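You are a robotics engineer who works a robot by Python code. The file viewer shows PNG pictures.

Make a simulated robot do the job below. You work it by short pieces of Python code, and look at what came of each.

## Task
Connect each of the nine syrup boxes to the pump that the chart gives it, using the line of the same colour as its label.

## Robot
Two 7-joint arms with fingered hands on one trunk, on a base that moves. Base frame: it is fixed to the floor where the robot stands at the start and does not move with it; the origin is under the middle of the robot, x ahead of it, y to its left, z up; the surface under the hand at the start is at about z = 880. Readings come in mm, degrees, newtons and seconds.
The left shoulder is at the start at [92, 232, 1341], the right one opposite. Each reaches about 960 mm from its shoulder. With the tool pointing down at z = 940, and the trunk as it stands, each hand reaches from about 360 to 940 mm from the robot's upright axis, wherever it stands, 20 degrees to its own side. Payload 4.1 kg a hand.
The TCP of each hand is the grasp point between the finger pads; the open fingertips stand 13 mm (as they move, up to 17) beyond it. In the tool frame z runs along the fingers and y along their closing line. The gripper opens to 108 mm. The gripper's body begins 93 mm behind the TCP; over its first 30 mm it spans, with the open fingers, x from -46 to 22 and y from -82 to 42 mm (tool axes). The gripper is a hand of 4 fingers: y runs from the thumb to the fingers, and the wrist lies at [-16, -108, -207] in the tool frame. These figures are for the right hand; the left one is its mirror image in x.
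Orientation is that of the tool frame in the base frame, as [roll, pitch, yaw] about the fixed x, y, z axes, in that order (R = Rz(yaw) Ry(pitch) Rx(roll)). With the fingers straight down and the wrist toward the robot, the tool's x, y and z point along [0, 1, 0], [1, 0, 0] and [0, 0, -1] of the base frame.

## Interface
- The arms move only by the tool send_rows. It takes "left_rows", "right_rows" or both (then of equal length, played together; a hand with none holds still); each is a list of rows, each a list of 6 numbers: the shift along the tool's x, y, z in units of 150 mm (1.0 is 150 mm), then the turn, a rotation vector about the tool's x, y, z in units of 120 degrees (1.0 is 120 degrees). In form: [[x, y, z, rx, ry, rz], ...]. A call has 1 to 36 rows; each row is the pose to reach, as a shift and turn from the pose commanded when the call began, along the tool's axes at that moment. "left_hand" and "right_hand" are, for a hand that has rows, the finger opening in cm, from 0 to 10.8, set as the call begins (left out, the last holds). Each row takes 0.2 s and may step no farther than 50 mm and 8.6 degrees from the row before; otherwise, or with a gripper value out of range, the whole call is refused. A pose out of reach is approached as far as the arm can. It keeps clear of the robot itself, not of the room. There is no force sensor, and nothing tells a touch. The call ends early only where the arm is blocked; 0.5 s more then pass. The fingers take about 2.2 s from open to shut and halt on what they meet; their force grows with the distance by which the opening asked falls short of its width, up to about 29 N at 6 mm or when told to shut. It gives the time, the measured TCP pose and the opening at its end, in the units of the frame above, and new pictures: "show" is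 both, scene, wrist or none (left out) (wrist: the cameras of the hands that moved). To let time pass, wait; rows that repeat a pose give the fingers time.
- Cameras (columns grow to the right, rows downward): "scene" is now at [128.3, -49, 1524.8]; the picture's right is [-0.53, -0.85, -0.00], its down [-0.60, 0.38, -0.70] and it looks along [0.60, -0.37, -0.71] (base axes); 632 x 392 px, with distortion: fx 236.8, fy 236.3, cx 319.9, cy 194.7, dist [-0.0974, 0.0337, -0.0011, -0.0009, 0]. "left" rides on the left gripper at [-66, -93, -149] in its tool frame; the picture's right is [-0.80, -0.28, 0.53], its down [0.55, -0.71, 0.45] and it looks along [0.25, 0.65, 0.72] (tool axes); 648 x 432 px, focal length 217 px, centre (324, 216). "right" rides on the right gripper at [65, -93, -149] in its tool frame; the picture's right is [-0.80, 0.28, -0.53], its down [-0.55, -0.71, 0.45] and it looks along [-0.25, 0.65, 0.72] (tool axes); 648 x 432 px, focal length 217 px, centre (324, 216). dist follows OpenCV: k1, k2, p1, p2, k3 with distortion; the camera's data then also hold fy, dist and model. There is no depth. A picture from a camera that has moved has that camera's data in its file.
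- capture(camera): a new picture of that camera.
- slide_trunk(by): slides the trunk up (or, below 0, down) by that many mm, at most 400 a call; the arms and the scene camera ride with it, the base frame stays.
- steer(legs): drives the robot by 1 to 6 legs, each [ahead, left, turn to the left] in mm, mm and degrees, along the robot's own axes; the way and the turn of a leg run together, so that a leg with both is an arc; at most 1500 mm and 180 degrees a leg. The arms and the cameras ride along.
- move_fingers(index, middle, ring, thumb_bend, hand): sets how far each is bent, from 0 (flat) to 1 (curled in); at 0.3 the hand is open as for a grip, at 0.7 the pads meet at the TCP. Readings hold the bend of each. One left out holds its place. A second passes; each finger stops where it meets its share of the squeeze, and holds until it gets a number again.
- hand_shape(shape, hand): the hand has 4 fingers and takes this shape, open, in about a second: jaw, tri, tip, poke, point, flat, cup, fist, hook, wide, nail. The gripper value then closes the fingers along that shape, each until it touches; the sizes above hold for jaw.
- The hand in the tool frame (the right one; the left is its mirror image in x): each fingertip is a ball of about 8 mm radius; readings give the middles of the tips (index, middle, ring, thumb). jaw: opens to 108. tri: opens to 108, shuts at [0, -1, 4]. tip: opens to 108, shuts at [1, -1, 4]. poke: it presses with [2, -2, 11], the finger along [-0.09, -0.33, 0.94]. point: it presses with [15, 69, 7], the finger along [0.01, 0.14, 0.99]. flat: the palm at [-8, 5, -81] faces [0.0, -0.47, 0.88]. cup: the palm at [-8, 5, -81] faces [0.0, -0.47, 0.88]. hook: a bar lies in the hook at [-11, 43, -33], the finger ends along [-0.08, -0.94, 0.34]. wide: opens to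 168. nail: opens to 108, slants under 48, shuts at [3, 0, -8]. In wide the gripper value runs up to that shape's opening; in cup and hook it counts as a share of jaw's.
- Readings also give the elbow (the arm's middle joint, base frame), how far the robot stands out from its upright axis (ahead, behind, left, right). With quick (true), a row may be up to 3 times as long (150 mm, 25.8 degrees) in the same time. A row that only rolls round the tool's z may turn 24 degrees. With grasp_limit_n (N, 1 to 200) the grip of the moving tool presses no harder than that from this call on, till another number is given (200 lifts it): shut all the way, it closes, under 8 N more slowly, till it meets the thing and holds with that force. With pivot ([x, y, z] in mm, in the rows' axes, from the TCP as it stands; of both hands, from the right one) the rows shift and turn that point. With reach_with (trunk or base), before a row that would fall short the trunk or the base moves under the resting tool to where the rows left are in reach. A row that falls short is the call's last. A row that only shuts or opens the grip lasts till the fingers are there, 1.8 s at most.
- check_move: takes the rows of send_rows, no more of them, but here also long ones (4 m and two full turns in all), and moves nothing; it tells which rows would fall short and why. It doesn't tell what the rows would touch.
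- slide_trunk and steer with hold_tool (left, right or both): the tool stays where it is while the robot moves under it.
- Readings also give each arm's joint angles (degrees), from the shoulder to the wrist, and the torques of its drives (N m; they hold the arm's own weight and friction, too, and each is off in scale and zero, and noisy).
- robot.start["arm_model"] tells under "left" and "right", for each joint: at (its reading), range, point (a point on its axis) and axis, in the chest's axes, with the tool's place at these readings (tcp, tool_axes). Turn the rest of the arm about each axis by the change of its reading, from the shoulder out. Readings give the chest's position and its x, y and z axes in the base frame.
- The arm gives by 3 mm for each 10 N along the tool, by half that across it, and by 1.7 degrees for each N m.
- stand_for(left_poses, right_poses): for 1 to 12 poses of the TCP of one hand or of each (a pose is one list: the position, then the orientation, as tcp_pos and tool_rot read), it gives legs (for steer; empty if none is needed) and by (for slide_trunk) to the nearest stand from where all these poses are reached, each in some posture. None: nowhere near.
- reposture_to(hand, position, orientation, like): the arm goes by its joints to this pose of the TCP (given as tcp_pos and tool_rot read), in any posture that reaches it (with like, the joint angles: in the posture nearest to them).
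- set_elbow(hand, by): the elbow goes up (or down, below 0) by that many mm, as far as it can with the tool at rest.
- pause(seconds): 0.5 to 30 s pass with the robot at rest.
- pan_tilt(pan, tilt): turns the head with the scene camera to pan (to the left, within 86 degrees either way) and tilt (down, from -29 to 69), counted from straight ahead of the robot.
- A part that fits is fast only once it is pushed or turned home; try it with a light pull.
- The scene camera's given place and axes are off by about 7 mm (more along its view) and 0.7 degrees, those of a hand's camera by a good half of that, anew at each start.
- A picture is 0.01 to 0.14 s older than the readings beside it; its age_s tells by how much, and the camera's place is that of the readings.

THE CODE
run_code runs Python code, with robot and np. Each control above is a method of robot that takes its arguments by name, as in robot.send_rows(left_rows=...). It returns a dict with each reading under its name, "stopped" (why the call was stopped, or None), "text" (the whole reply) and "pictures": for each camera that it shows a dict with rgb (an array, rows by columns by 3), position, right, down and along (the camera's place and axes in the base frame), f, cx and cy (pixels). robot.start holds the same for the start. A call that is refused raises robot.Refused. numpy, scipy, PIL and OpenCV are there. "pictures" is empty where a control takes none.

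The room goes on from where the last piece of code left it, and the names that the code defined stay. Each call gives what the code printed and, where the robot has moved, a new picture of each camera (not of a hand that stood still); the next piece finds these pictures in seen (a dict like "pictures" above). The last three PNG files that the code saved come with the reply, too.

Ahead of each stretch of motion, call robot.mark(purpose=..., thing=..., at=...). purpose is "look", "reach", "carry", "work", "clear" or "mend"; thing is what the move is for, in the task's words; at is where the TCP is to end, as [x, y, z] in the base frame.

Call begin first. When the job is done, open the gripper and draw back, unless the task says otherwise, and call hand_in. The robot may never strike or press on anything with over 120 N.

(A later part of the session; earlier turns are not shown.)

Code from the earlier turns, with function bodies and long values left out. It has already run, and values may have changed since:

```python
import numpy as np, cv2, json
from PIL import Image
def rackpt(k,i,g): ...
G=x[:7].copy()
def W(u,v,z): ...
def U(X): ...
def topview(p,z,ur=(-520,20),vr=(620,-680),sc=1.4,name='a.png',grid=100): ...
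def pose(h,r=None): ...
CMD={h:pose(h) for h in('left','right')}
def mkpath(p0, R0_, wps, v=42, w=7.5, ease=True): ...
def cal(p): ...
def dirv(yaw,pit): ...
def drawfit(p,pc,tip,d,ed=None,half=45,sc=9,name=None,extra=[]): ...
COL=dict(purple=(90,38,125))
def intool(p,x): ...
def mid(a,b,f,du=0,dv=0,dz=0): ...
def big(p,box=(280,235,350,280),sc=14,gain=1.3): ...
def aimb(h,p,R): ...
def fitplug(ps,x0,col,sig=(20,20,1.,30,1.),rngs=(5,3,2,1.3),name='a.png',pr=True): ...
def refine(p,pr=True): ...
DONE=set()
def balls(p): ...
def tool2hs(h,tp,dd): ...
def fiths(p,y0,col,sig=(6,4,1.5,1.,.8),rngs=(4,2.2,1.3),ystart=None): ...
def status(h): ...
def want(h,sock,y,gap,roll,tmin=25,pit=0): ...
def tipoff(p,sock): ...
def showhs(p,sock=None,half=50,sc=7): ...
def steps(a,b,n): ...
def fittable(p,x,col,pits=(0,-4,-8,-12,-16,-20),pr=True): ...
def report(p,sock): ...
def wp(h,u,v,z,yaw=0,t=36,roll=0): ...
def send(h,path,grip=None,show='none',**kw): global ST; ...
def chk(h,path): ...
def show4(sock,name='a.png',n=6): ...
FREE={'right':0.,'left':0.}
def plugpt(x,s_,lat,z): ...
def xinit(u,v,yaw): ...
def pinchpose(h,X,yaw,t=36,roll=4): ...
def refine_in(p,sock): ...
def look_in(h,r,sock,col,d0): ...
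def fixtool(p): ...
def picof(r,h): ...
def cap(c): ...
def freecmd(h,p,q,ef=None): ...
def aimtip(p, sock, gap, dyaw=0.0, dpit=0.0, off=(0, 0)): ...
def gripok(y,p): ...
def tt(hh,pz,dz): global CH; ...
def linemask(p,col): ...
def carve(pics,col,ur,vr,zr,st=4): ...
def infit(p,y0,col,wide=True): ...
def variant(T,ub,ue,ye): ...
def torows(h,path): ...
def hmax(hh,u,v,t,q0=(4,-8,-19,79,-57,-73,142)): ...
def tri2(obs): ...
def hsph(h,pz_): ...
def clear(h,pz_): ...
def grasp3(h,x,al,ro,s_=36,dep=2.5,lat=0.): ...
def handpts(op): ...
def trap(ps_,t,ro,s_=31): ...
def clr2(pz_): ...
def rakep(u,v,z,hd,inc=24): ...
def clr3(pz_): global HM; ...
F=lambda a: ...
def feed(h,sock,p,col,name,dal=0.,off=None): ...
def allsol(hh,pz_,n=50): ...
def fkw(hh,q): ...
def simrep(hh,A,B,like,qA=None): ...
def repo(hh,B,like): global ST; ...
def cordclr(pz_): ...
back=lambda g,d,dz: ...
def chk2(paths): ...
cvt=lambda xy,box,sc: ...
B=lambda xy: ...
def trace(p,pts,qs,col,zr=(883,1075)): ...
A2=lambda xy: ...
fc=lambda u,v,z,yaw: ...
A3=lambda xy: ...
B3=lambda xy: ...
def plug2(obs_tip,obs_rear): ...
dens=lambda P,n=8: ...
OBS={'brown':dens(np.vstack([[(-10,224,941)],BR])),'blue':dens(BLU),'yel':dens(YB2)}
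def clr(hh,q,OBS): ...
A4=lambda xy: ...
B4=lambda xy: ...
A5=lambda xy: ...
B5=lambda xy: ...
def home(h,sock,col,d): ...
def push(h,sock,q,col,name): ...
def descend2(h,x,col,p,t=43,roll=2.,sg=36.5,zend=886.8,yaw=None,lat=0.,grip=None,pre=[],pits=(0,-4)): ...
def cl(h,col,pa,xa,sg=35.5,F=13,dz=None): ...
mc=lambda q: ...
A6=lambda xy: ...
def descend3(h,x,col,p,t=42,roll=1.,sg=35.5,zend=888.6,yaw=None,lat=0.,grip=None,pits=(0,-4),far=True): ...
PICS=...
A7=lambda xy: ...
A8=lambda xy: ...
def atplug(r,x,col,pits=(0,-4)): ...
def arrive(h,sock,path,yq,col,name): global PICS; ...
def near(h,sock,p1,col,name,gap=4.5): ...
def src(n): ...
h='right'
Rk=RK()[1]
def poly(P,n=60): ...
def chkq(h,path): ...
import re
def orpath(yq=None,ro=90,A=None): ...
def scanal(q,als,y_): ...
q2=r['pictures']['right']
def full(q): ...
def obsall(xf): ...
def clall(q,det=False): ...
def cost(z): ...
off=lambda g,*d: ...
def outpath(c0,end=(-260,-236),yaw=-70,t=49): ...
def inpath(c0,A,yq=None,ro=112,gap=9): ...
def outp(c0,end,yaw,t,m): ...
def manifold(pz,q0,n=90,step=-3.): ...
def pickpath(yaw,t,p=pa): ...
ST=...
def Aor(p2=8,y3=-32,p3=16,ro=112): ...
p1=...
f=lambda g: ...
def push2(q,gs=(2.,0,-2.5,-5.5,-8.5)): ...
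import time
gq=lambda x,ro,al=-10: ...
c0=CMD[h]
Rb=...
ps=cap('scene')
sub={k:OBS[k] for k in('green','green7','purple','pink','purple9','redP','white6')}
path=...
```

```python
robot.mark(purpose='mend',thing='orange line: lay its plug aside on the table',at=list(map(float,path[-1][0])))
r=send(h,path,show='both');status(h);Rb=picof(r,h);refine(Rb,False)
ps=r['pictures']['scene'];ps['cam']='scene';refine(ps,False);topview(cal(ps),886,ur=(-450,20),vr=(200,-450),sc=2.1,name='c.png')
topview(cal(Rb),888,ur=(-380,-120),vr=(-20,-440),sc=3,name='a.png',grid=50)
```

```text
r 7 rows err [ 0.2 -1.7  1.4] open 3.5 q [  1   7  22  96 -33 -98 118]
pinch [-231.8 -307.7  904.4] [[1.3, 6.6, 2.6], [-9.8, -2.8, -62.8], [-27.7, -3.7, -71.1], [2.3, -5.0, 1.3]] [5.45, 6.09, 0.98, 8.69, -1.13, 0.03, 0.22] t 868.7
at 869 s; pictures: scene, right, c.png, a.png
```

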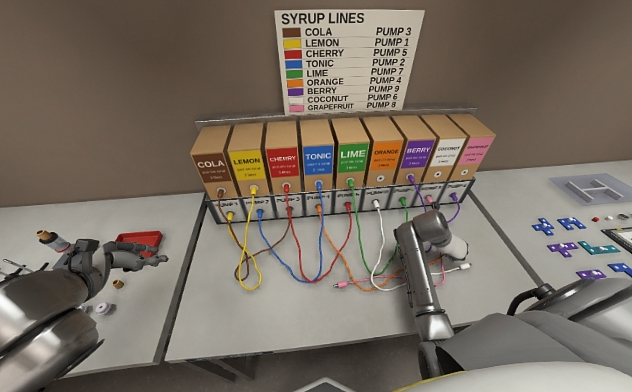

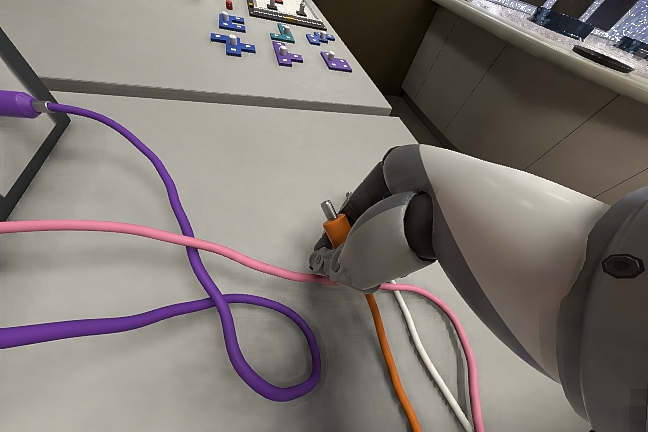

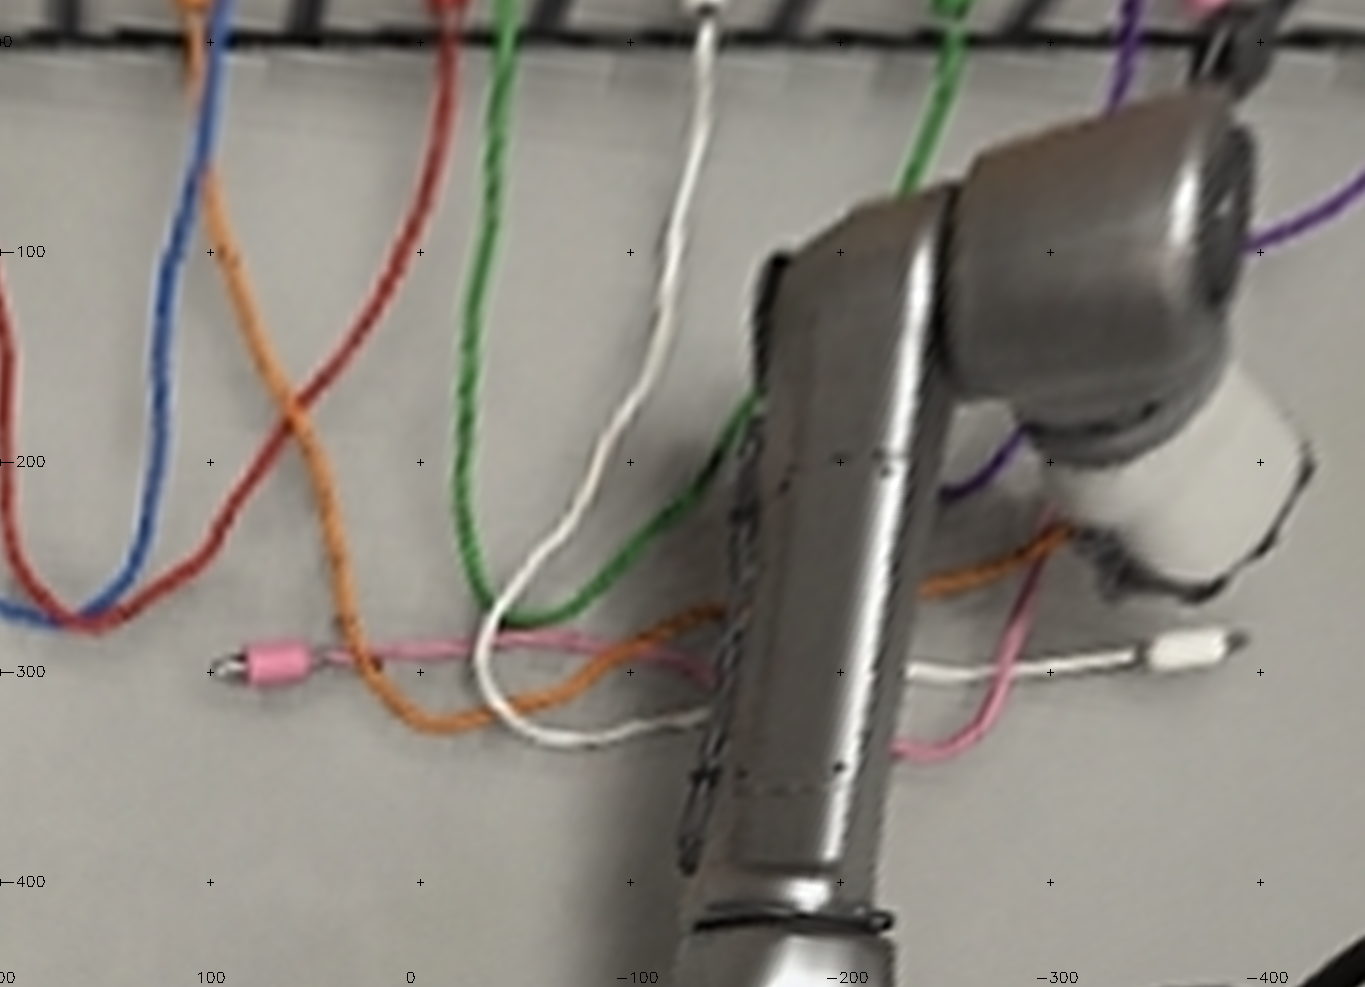

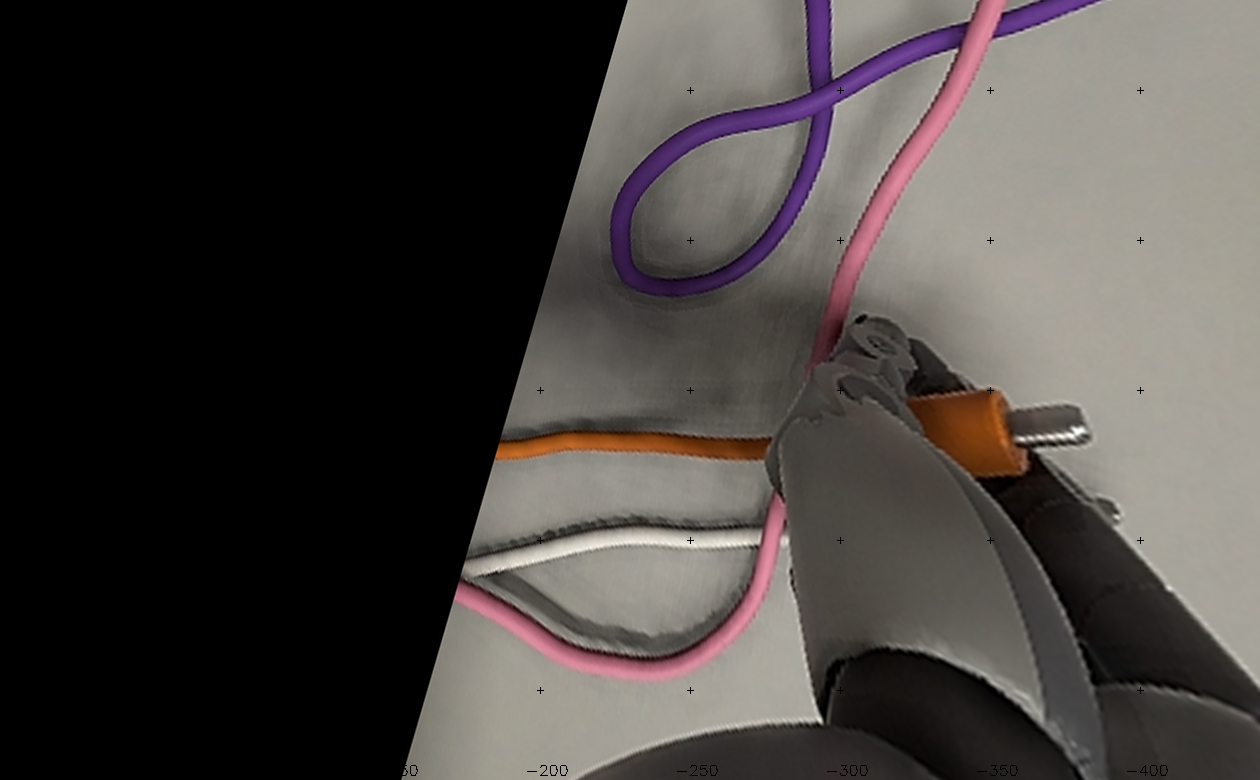

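```python
a1=wp(h,-212,-308,899,-38,18,2);a2=wp(h,-214,-310,935,-40,22,2)
print([min((v[0],k[:2]) for k,v in full(q).items()) for q in(a1,a2)])
r=send(h,steps(CMD[h],a1,2))
robot.mark(purpose='clear',thing='orange line, free plug',at=list(map(float,a2[0])))
r=send(h,[a1,a1,a1,a1,mid(a1,a2,.4),a2],grip=4.4,show='wrist');status(h);ph=picof(r,h);refine(ph,False)
topview(cal(ph),888,ur=(-380,-120),vr=(-100,-460),sc=3.3,name='a.png',grid=50);
```

```text
[(1, 'pi'), (28, 'pu')]
r 2 rows err [ 0.5 -0.5  0.4] open 2.6 q [   6    8   24   88  -34 -101  122]
r 6 rows err [ 1.6 -1.8  0.4] open 44.0 q [   6    8   24   94  -36 -103  122]
pinch [-212.4 -311.8  935.4] [[-0.1, 30.9, 4.1], [-10.4, -4.2, -51.1], [-26.6, -8.4, -59.3], [-3.5, -29.9, 2.9]] [6.74, 7.19, -0.01, 7.97, -1.06, 0.07, 0.12] t 875.6
at 876 s; pictures: scene, right, a.png
```

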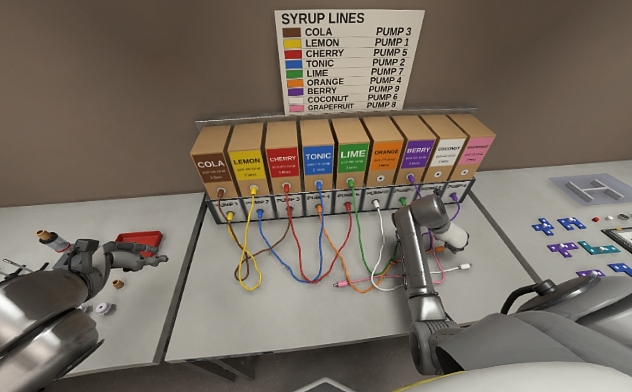

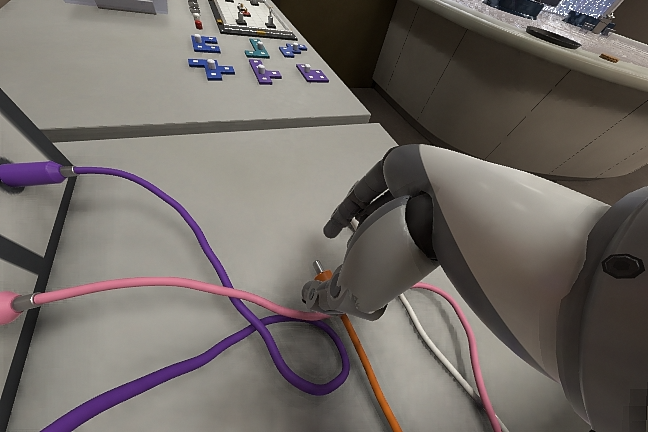

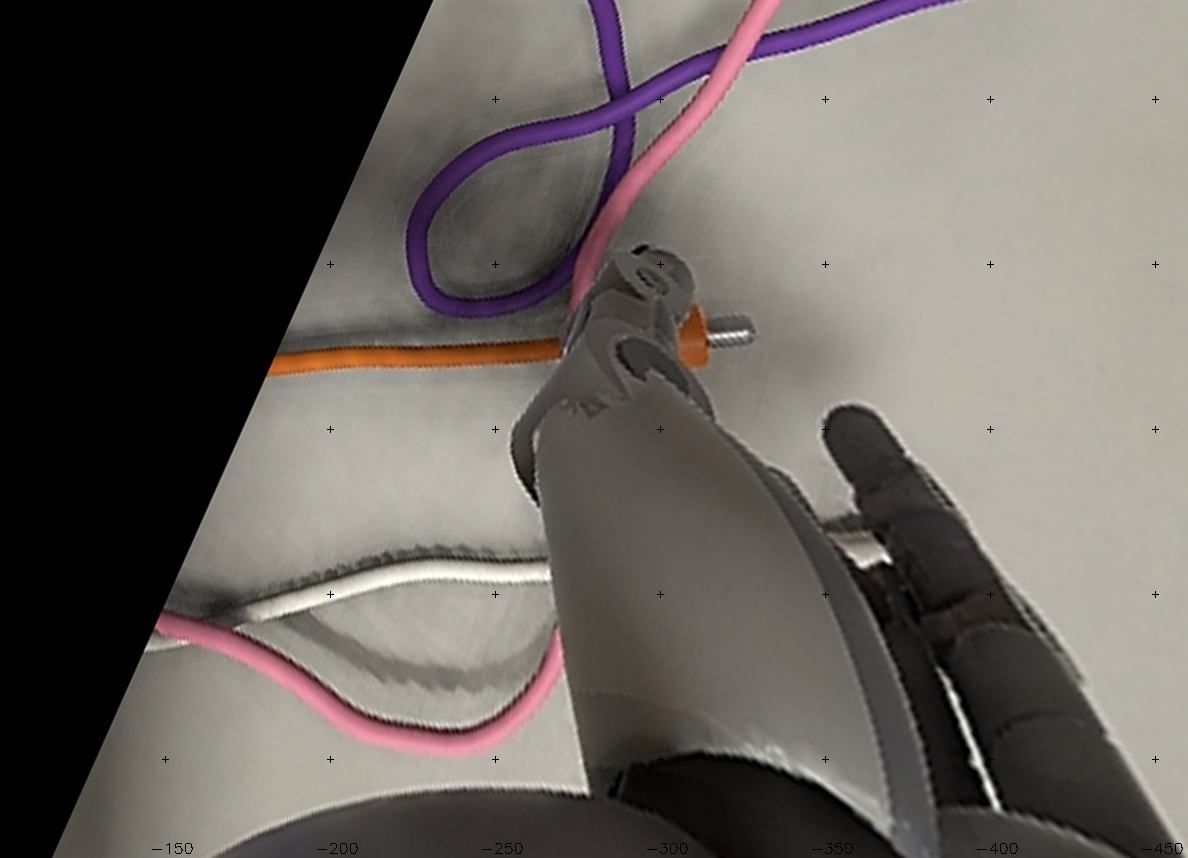

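```python
ps=cap('scene');refine(ps,False);topview(cal(ps),886,ur=(-450,-150),vr=(150,-500),sc=2.2,name='c.png')
col=None;sock=('B',8);name='white line into the COCONUT box';cB=U(rackpt(*sock,G));print(cB)
xw=fitplug([ps],xinit(-283,-391,-85),None,name='a.png')
for al in(36,44,50):
    for ro in(90,105,120,130):
        q=grasp3(h,np.r_[cB+[14,0,0],0,0],al,ro,35.5,0.5);c_=clr(h,q,sub);print(al,ro,tt(h,q,0),{k:v for k,v in c_.items() if v[0]<35})
```

```text
[   0.6 -335.7 1060.8]
plug [-288.4 -388.6  889.6  -85.    -0.1] med 0.28 n 29
36 90 [ 14  51  29  56  85 -86 103] e0 m29 {'rack': (13, 5)}
36 105 [ 25  52  38  31  84 -95  93] e0 m20 {'rack': (13, 5)}
36 120 [  34   58   41    4   86 -102   83] e35 m2 {'rack': (13, 5)}
36 130 [  36   66   46    9   83 -104   74] e306 m7 {'rack': (13, 5)}
44 90 [  9  46  34  68  80 -81 114] e0 m34 {'rack': (13, 5)}
44 105 [ 13  47  36  54  91 -85 110] e0 m30 {'rack': (13, 5)}
44 120 [ 22  48  45  33  90 -95 104] e0 m20 {'rack': (13, 5)}
44 130 [ 32  56  49   4  86 -99  93] e13 m2 {'rack': (13, 5)}
50 90 [  8  40  38  75  73 -80 120] e0 m35 {'rack': (13, 5)}
50 105 [  9  43  38  64  87 -81 119] e0 m34 {'rack': (13, 5)}
50 120 [ 13  44  42  51  96 -87 117] e0 m28 {'rack': (13, 5)}
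50 130 [ 18  44  47  40  97 -92 115] e0 m23 {'rack': (13, 5)}
at 876 s; pictures: c.png, a.png
```

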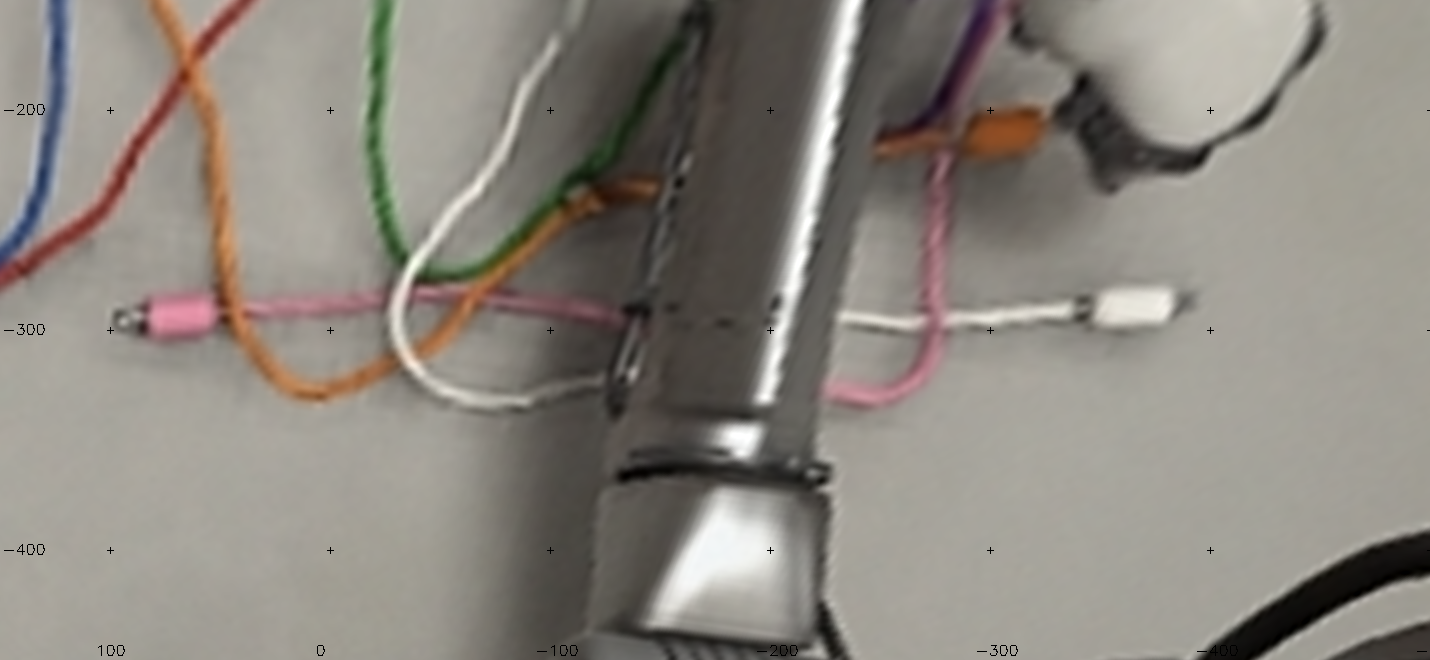

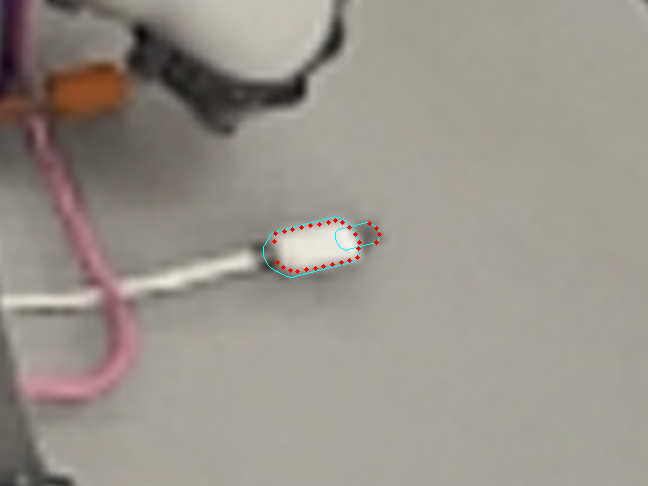

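```python
OBS['pink']=poly([(-10,-336,941),(-50,-336,940),(-110,-322,922),(-170,-290,900),(-215,-277,888),(-295,-275,890),(-322,-262,886),(-333,-235,885),(-315,-185,890),(-297,-125,886),(-285,-50,886)],80)
OBS['orplug']=poly([(-220,-328,890),(-221,-300,893),(-225,-275,893),(-232,-180,885)],30)
sub={k:OBS[k] for k in('green','green7','purple','pink','purple9','redP','white6','orplug')}
TP=47
f=lambda s_,z,yw=-85,t=TP,ro=1:aimb(h,*pinchpose(h,plugpt(xw,s_,0,z),yw,t,ro))
toW=mkpath(*CMD[h],[wp(h,-262,-325,935,-66,36,2),f(46,908),f(42,901)],v=36,w=8);dn=f(35,888.7)
print(len(toW),[min((v[0],k[:2]) for k,v in full(q).items()) for q in toW+[dn]],chkq(h,toW+[dn]))
gq=lambda x,ro,al=46:grasp3(h,np.array(x,float),al,ro,35,.5)
def Aw(ro=115,p2=4,r2=18,u2=-385): return [([-310,-388,905,-87,0],2),([u2,-385,950,-86,p2],r2),([-345,-400,1015,-62,10],55),([-220,-385,1062,-38,14],95),([-105,-352,1068,-16,10],ro-2),([-42,-338,1062,-2,2],ro)]
for kw in(dict(),dict(p2=0,r2=8),dict(u2=-370),dict(r2=28)):
    p2=inpath(dn,Aw(**kw),ro=115);ok,tx=chkq(h,toW+[dn]+p2+[gq([*(cB+[14,0,0]),0,0],115)]);print(kw,len(p2),ok,re.findall(r'row.*?degrees',tx)[:1],min(mc(q) for q in p2[2:]))
```

```text
9 [(31, 'pu'), (33, 'or'), (33, 'or'), (35, 'or'), (40, 'or'), (40, 'ta'), (29, 'ta'), (20, 'ta'), (11, 'ta'), (-1, 'ta')] (True, 'every row is in reach')
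{} 23 True [] 35
{'p2': 0, 'r2': 8} 24 True [] 35
{'u2': -370} 23 True [] 35
{'r2': 28} 23 True [] 34
at 876 s; pictures: scene
```

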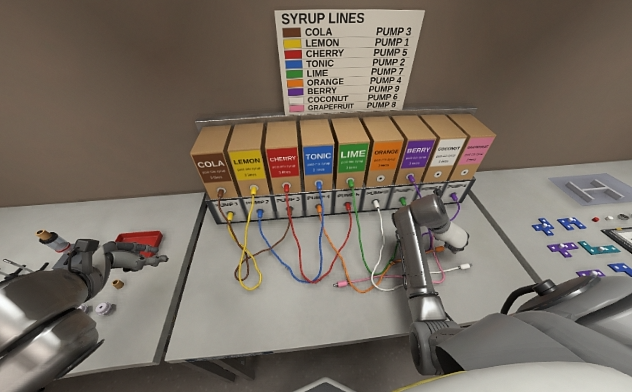

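```python
robot.mark(purpose='reach',thing='white line, free plug',at=list(map(float,dn[0])))
r=send(h,toW,grip=3.1,show='wrist');ph=picof(r,h);refine(ph,False);status(h)
x1=fitplug([ph],xw,col,sig=(20,20,.5,10,1),name=None);x1=fittable(ph,x1,col,pits=(0,-4));print(x1,tool2hs(h,*intool(ph,x1)))
Image.fromarray(drawfit(ph,cal(ph),W(*x1[:3]),dirv(*x1[3:]),half=50,sc=7,extra=balls(ph))).save('a.png')
```

```text
r 9 rows err [-0.6  0.9  0.1] open 30.9 q [  13    1   39   73  -60 -104  170]
pinch [-292.6 -345.4  900.5] [[0.1, 23.0, 4.6], [-9.5, -4.1, -50.9], [-26.6, -8.4, -59.3], [-0.5, -23.2, 2.9]] [7.48, 5.67, -1.65, 8.3, -0.93, -0.39, 0.06] t 878.0
plug [-288.6 -387.9  889.5  -86.7   -0.4] med 0.18 n 103
[(0, 80), (-4, 76)]
[-288.5 -387.9  889.7  -86.3   -0. ] [ 47.2   0.9  43.9  -2.7 -11.2]
at 878 s; pictures: scene, right, a.png
```

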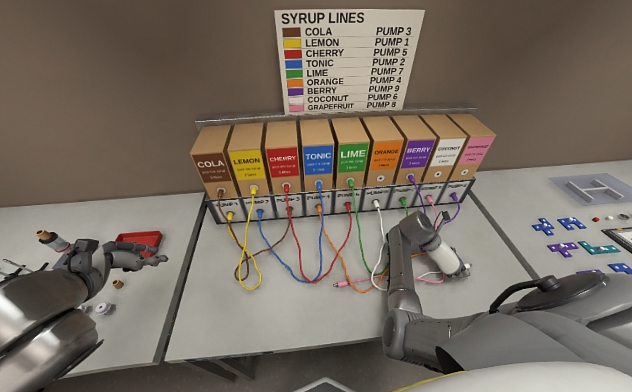

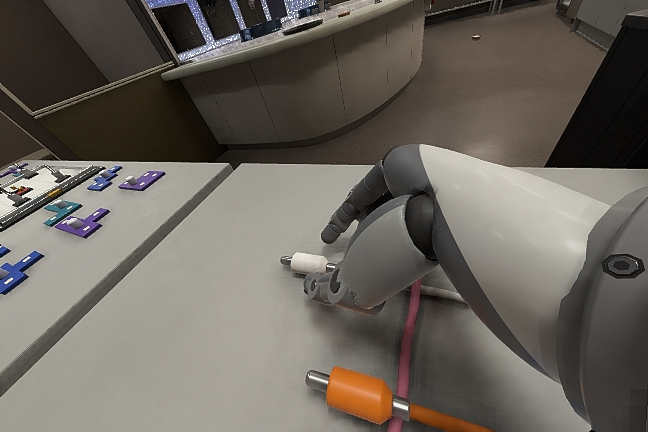

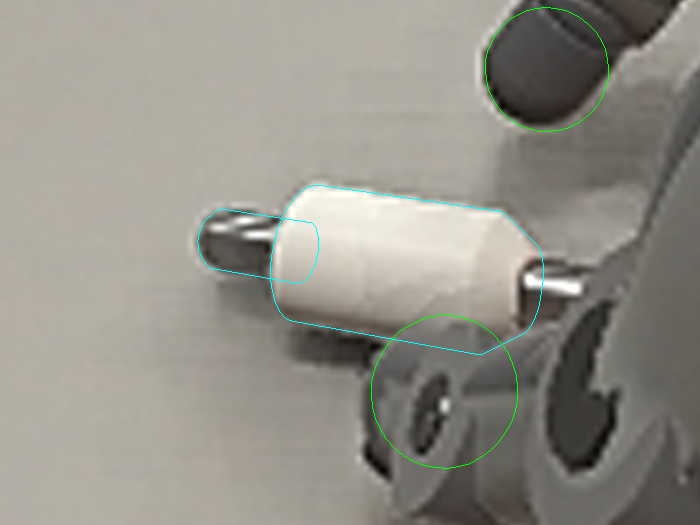

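```python
xw=x1.copy();f=lambda s_,z:freecmd(h,ph,pinchpose(h,plugpt(xw,s_,0.5,z),xw[3],TP,1),ef=[-.3,.5,.5])
r=send(h,[f(38,895),f(35,891),f(35,888.6)],show='wrist');status(h);pa,xa=atplug(r,xw,col)
```

```text
r 3 rows err [-0.4  0.6  2.5] open 31.2 q [  14    2   40   70  -59 -103  172]
pinch [-290.2 -354.   890.3] [[0.1, 23.0, 4.6], [-9.5, -4.1, -50.9], [-26.6, -8.4, -59.3], [-0.5, -23.2, 2.9]] [7.3, 3.79, -1.33, 6.46, 0.09, -0.55, -0.3] t 879.0
[(0, 75), (-4, 70)]
plug [-288.6 -388.   889.7  -86.1   -0.1] in hand [47.5 -0.3 35.2 -0.7 -0.8]
by size [49.4  1.4 33.8 -2.5  1.8]
at 879 s; pictures: scene, right, a.png
```

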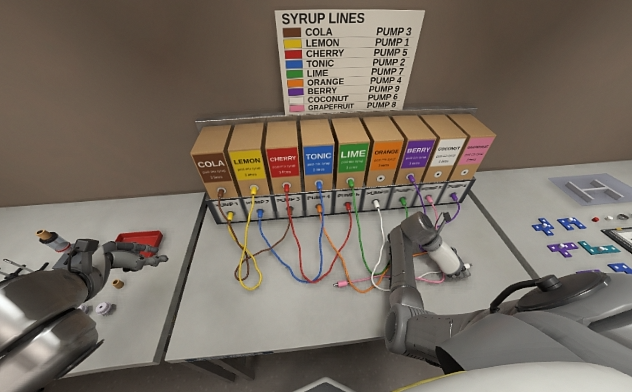

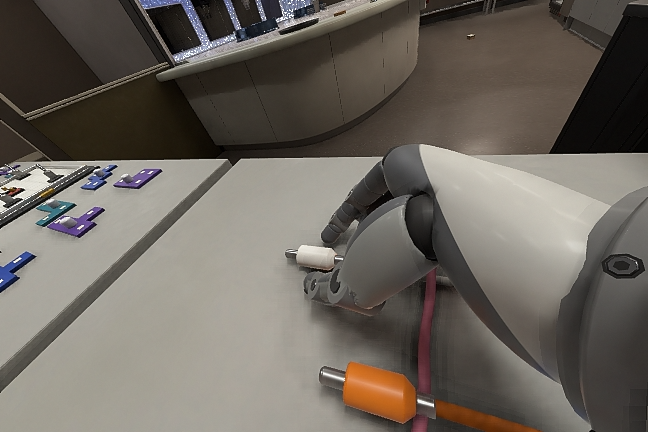

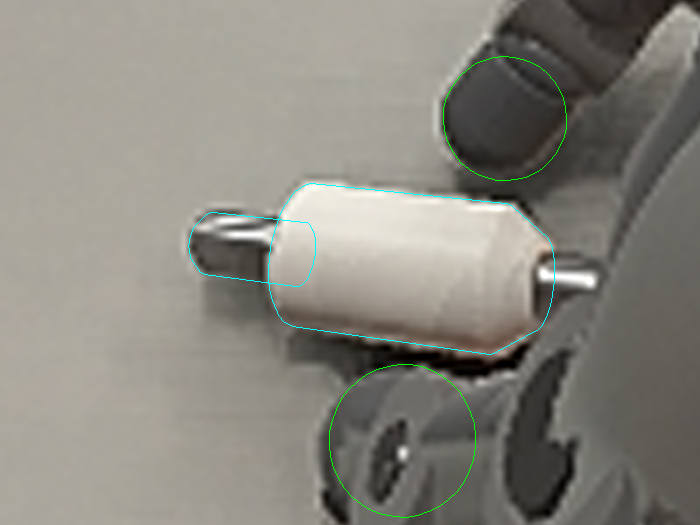

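```python
def qfit(p,y0,col,das=(0,-6)):
    y0=np.array(y0,float);y0[3]=p['tips'][[0,3],1].mean()-.6;out=[]
    for da in das:
        qq=dict(p);ys=y0+[da,da*.5,0,0,0];fiths(qq,ys,col,[5,4,2,.45,1.6]);out.append(qq)
    b=max(out,key=lambda a:a['score'])
    for k in('y','ed','sd','score'): p[k]=b[k]
    p['alts']=[(int(a['score']),round(float(a['y'][0]),1)) for a in out];return p['y']
def seat(h,sock,path,yq,col,name,lead=1.5,ymax=9,minscore=42):
    global PICS
    robot.mark(purpose='carry',thing=name,at=list(map(float,path[-1][0])))
    r=send(h,path,show='wrist');p1=picof(r,h);refine(p1,False);FREE[h]=((pose(h)[0]-CMD[h][0])@Rk)[0]*.6;qfit(p1,yq,col);PICS=[p1];report(p1,sock)
    o,an=tipoff(p1,sock)
    if p1['score']<minscore or np.hypot(o[1],o[2])>16 or r['stopped']: return 'fit',p1
    ay=float(np.clip(-an[0]+lead,-ymax,ymax));ap=float(-np.clip(an[1],-6,6)*(abs(an[1])>2.5))
    robot.mark(purpose='work',thing=name,at=list(map(float,aimtip(p1,sock,-14.5,ay,ap)[0])))
    r=send(h,[aimtip(p1,sock,(3.5-o[0])/2,ay*.6,ap*.6,(o[1]*.35,o[2]*.35)),aimtip(p1,sock,3.5,ay,ap)],show='wrist');q=picof(r,h);refine_in(q,sock);qfit(q,p1['y'],col,(-2,));PICS.append(q);report(q,sock)
    o,an=tipoff(q,sock)
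    if q['score']<minscore-6 or np.hypot(o[1],o[2])>7 or r['stopped']: return 'fit2',q
    return enter(h,sock,q,col,lead)
def enter(h,sock,q,col,lead=1.5,ymax=7):
    o,an=tipoff(q,sock);ay=float(np.clip(-an[0]+lead*.7,-ymax,ymax))*(abs(an[0]-lead)>2.5);ap=float(-np.clip(an[1],-4,4)*(abs(an[1])>3))
    al=np.radians(q['y'][0]);ow=Rk.T@CMD[h][1]@np.array([-np.sin(al),0,np.cos(al)]);of=ow[1:]*.5
    f=lambda g,k=1:aimtip(q,sock,g,ay*k,ap*k,of)
    r=send(h,([f(2.6,.6)] if np.hypot(o[1],o[2])>2.5 or abs(ay)>4 else [])+[f(1.8),f(-.5),f(-3),f(-6),f(-8.5)],show='wrist',grasp_limit_n=11);DONE.add(sock);p3,d=look_in(h,r,sock,col,(2,7));print(p3['tips'][[0,3]].tolist())
    return d,p3
t0=time.time();qq=dict(q2);refine(qq,False);t1=time.time();refine_in(qq,('B',6));t2=time.time();qq=dict(p1);qfit(qq,[48,0,36,-3,0],COL['orange']);t3=time.time();print(t1-t0,t2-t1,t3-t2,qq['y'],qq['alts'])
Rb,y=cl(h,col,pa,xa,sg=34.8,dz=0.) if False else (None,None)
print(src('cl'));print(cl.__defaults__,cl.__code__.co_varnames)
```

```text
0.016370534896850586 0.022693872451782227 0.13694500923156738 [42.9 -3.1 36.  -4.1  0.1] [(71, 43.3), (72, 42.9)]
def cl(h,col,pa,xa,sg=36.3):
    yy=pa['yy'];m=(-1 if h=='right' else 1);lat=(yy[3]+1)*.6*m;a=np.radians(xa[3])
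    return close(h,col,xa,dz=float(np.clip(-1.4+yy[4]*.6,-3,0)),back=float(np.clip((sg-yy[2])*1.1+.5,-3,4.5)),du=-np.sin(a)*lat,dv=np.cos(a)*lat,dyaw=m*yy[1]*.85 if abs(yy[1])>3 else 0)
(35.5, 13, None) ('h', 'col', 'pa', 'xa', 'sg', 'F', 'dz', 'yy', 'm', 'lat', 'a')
at 879 s; pictures: none, as the robot has not moved
```

```python
Rb,y=cl(h,col,pa,xa,sg=35,F=9,dz=0.)
y1=qfit(Rb,y,col,(0,));print(y1,Rb['alts']);Image.fromarray(showhs(Rb,half=40,sc=7)).save('b.png')
```

```text
r 4 rows err [ 1.3 -0.7  1.3] open 13.7 q [  14    2   40   70  -59 -103  172]
pinch [-288.8 -355.1  889.1] [[0.5, 11.0, 3.8], [-9.5, -4.5, -52.2], [-27.5, -6.7, -61.2], [-1.7, -18.9, 4.3]] [6.31, 4.75, -0.89, 6.24, -0.09, -0.67, -0.24] t 880.3
in hand [46.8 -2.9 36.3 -4.3 -0.4] [(84, 46.8)] hrel -0.3
[45.5 -2.3 35.5 -5.2  0.5] [(80, 45.5)]
at 880 s; pictures: scene, right, b.png
```

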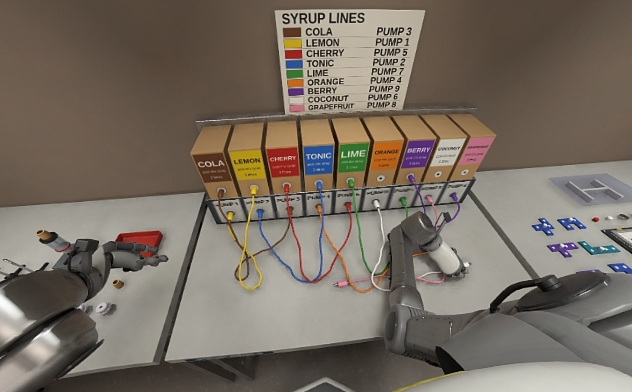

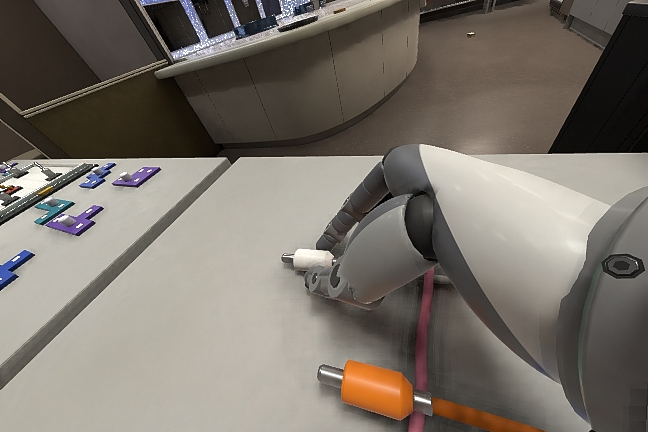

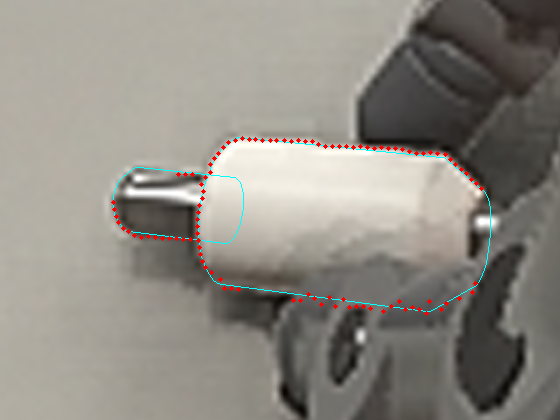

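```python
yq=np.array([42,-1,35.5,-3.8,0.2]);gq=lambda x,ro,al=44:grasp3(h,np.array(x,float),al,ro,35,.5)
path=inpath(CMD[h],Aw(ro=110,r2=24,u2=-378),yq,110,9.5)
if chk(h,path+[aimb(h,*want(h,sock,[37,0,35.5,-3.8,0],-14,110))]):
    d,p3=seat(h,sock,path,yq,col,name);print(d);show4(sock)
```

```text
24 right hand would fall short: row 24 (row 24: the arm is stretched; short by 3.0 mm and 1.0 degrees; another posture of the arm reaches the last pose; with reach_with the robot looks for a place from which the rows are in reach)
at 880 s; pictures: scene
```

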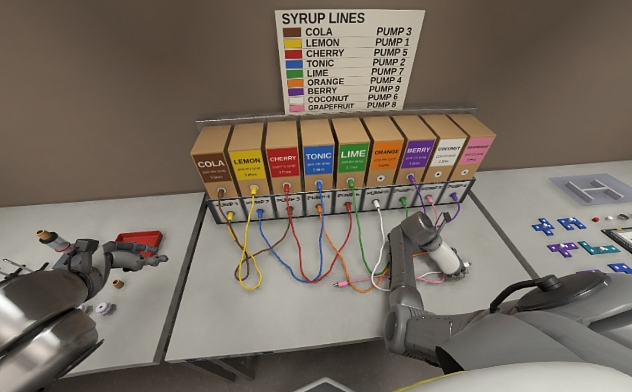

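```python
for ro in(96,100,104):
    path=inpath(CMD[h],Aw(ro=ro,r2=24,u2=-378),yq,ro,9.5)
    print(ro,[(al,g_,chkq(h,path+[aimb(h,*want(h,sock,[al,0,35.5,-3.8,0],g_,ro))])[0]) for al in(30,34,38) for g_ in(-9,-21)])
```

```text
96 [(30, -9, True), (30, -21, True), (34, -9, True), (34, -21, True), (38, -9, True), (38, -21, True)]
100 [(30, -9, True), (30, -21, False), (34, -9, True), (34, -21, True), (38, -9, True), (38, -21, True)]
104 [(30, -9, False), (30, -21, False), (34, -9, True), (34, -21, False), (38, -9, True), (38, -21, True)]
at 880 s; pictures: scene
```

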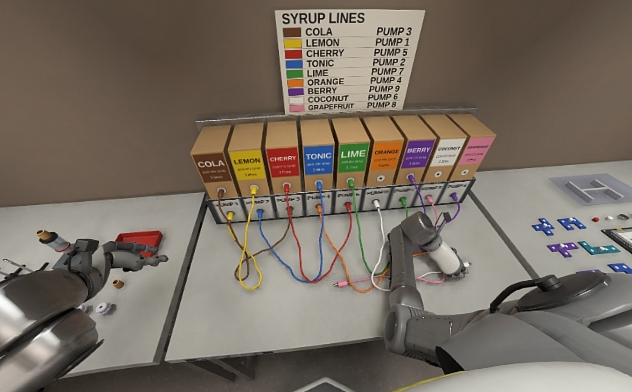

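```python
yq=np.array([39.5,-2,35.5,-3.8,0.2])
A=[([-310,-388,905,-87,0],2),([-378,-385,950,-86,4],24),([-345,-400,1015,-62,10],58),([-220,-385,1062,-38,14],98),([-105,-352,1068,-17,10],108),([-45,-339,1062,-2,2],104)]
path=inpath(CMD[h],A,yq,102,9.5)
if chk(h,path):
    d,p3=seat(h,sock,path,yq,col,name);print(d);show4(sock)
```

```text
23 every row is in reach
r 23 rows err [ 0.6 -1.3  1.1] open 12.8 q [  6  55  21  57 108 -79 107]
t 886.0 y [26.6 -7.4 36.3 -4.3 -1.8] score [(56, 27.5), (59, 26.6)] tip off [-9.6 -4.6  2.5] [-13.7   2.6]
r 2 rows err [-1.1 -1.   1.7] open 12.8 q [ 22  58  14  32 104 -93  94]
t 887.4 y [ 21.2 -10.3  36.6  -3.7  -4.2] score [(52, 21.2)] tip off [-4.1 -1.6  2.2] [-10.5   2. ]
r 6 rows err [-13.3   1.6   1.7] open 0.0 q [ 31  58  20  19  91 -98  86]
SHORT None ['right hand out of reach, approached as far as the arm can: row 1 (row 1: the arm is stretched; short by 4.0 mm and 3.0 degrees)']
   depth ('B', 8) [-1.3  0.1  0.2 -0.1 -0.6] sd 0.66 score 13
   torq6 -0.37
[[1.7, 3.2, 3.7], [1.0, -7.9, 2.9]]
-1.2982715465401462
at 889 s; pictures: scene, right, a.png
```

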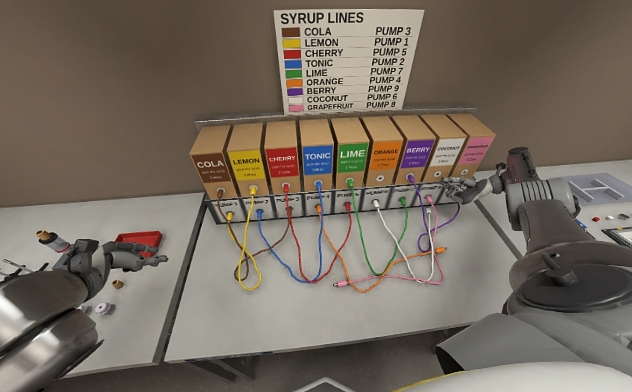

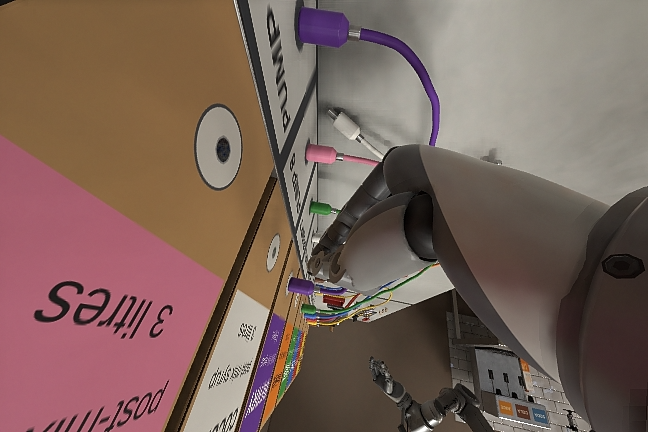

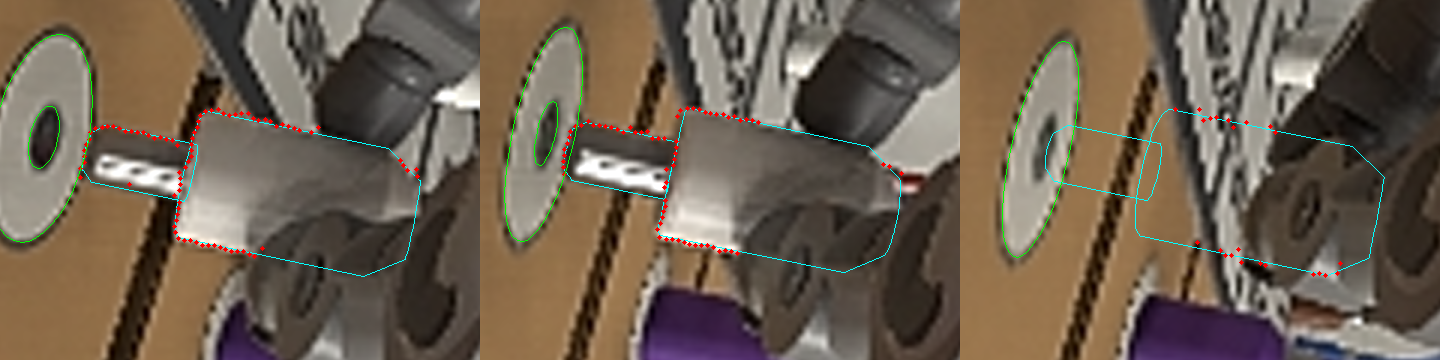

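```python
DONE.discard(sock)
ps=cap('scene');refine(ps);pw=cap('right');refine(pw)
b1=(300,85,450,185);b2=(395,180,470,260)
Image.fromarray(big(pw,b1,9,1.3)).save('a.png');Image.fromarray(big(ps,b2,12,1.1)).save('b.png')
im=topview(cal(ps),886,ur=(-470,40),vr=(150,-560),sc=2.1,name='c.png');print(ST['right_bend'])
```

```text
sockets B6 B8 B9 v [0.12, -0.02, 0.02, 0.0, 0.02, 0.02]
sockets B8 B9 v [1.53, 0.55, -0.12, -0.07, 0.1, -0.03]
[0.7, 0.96, 0.97, 0.7]
at 889 s; pictures: a.png, b.png, c.png
```

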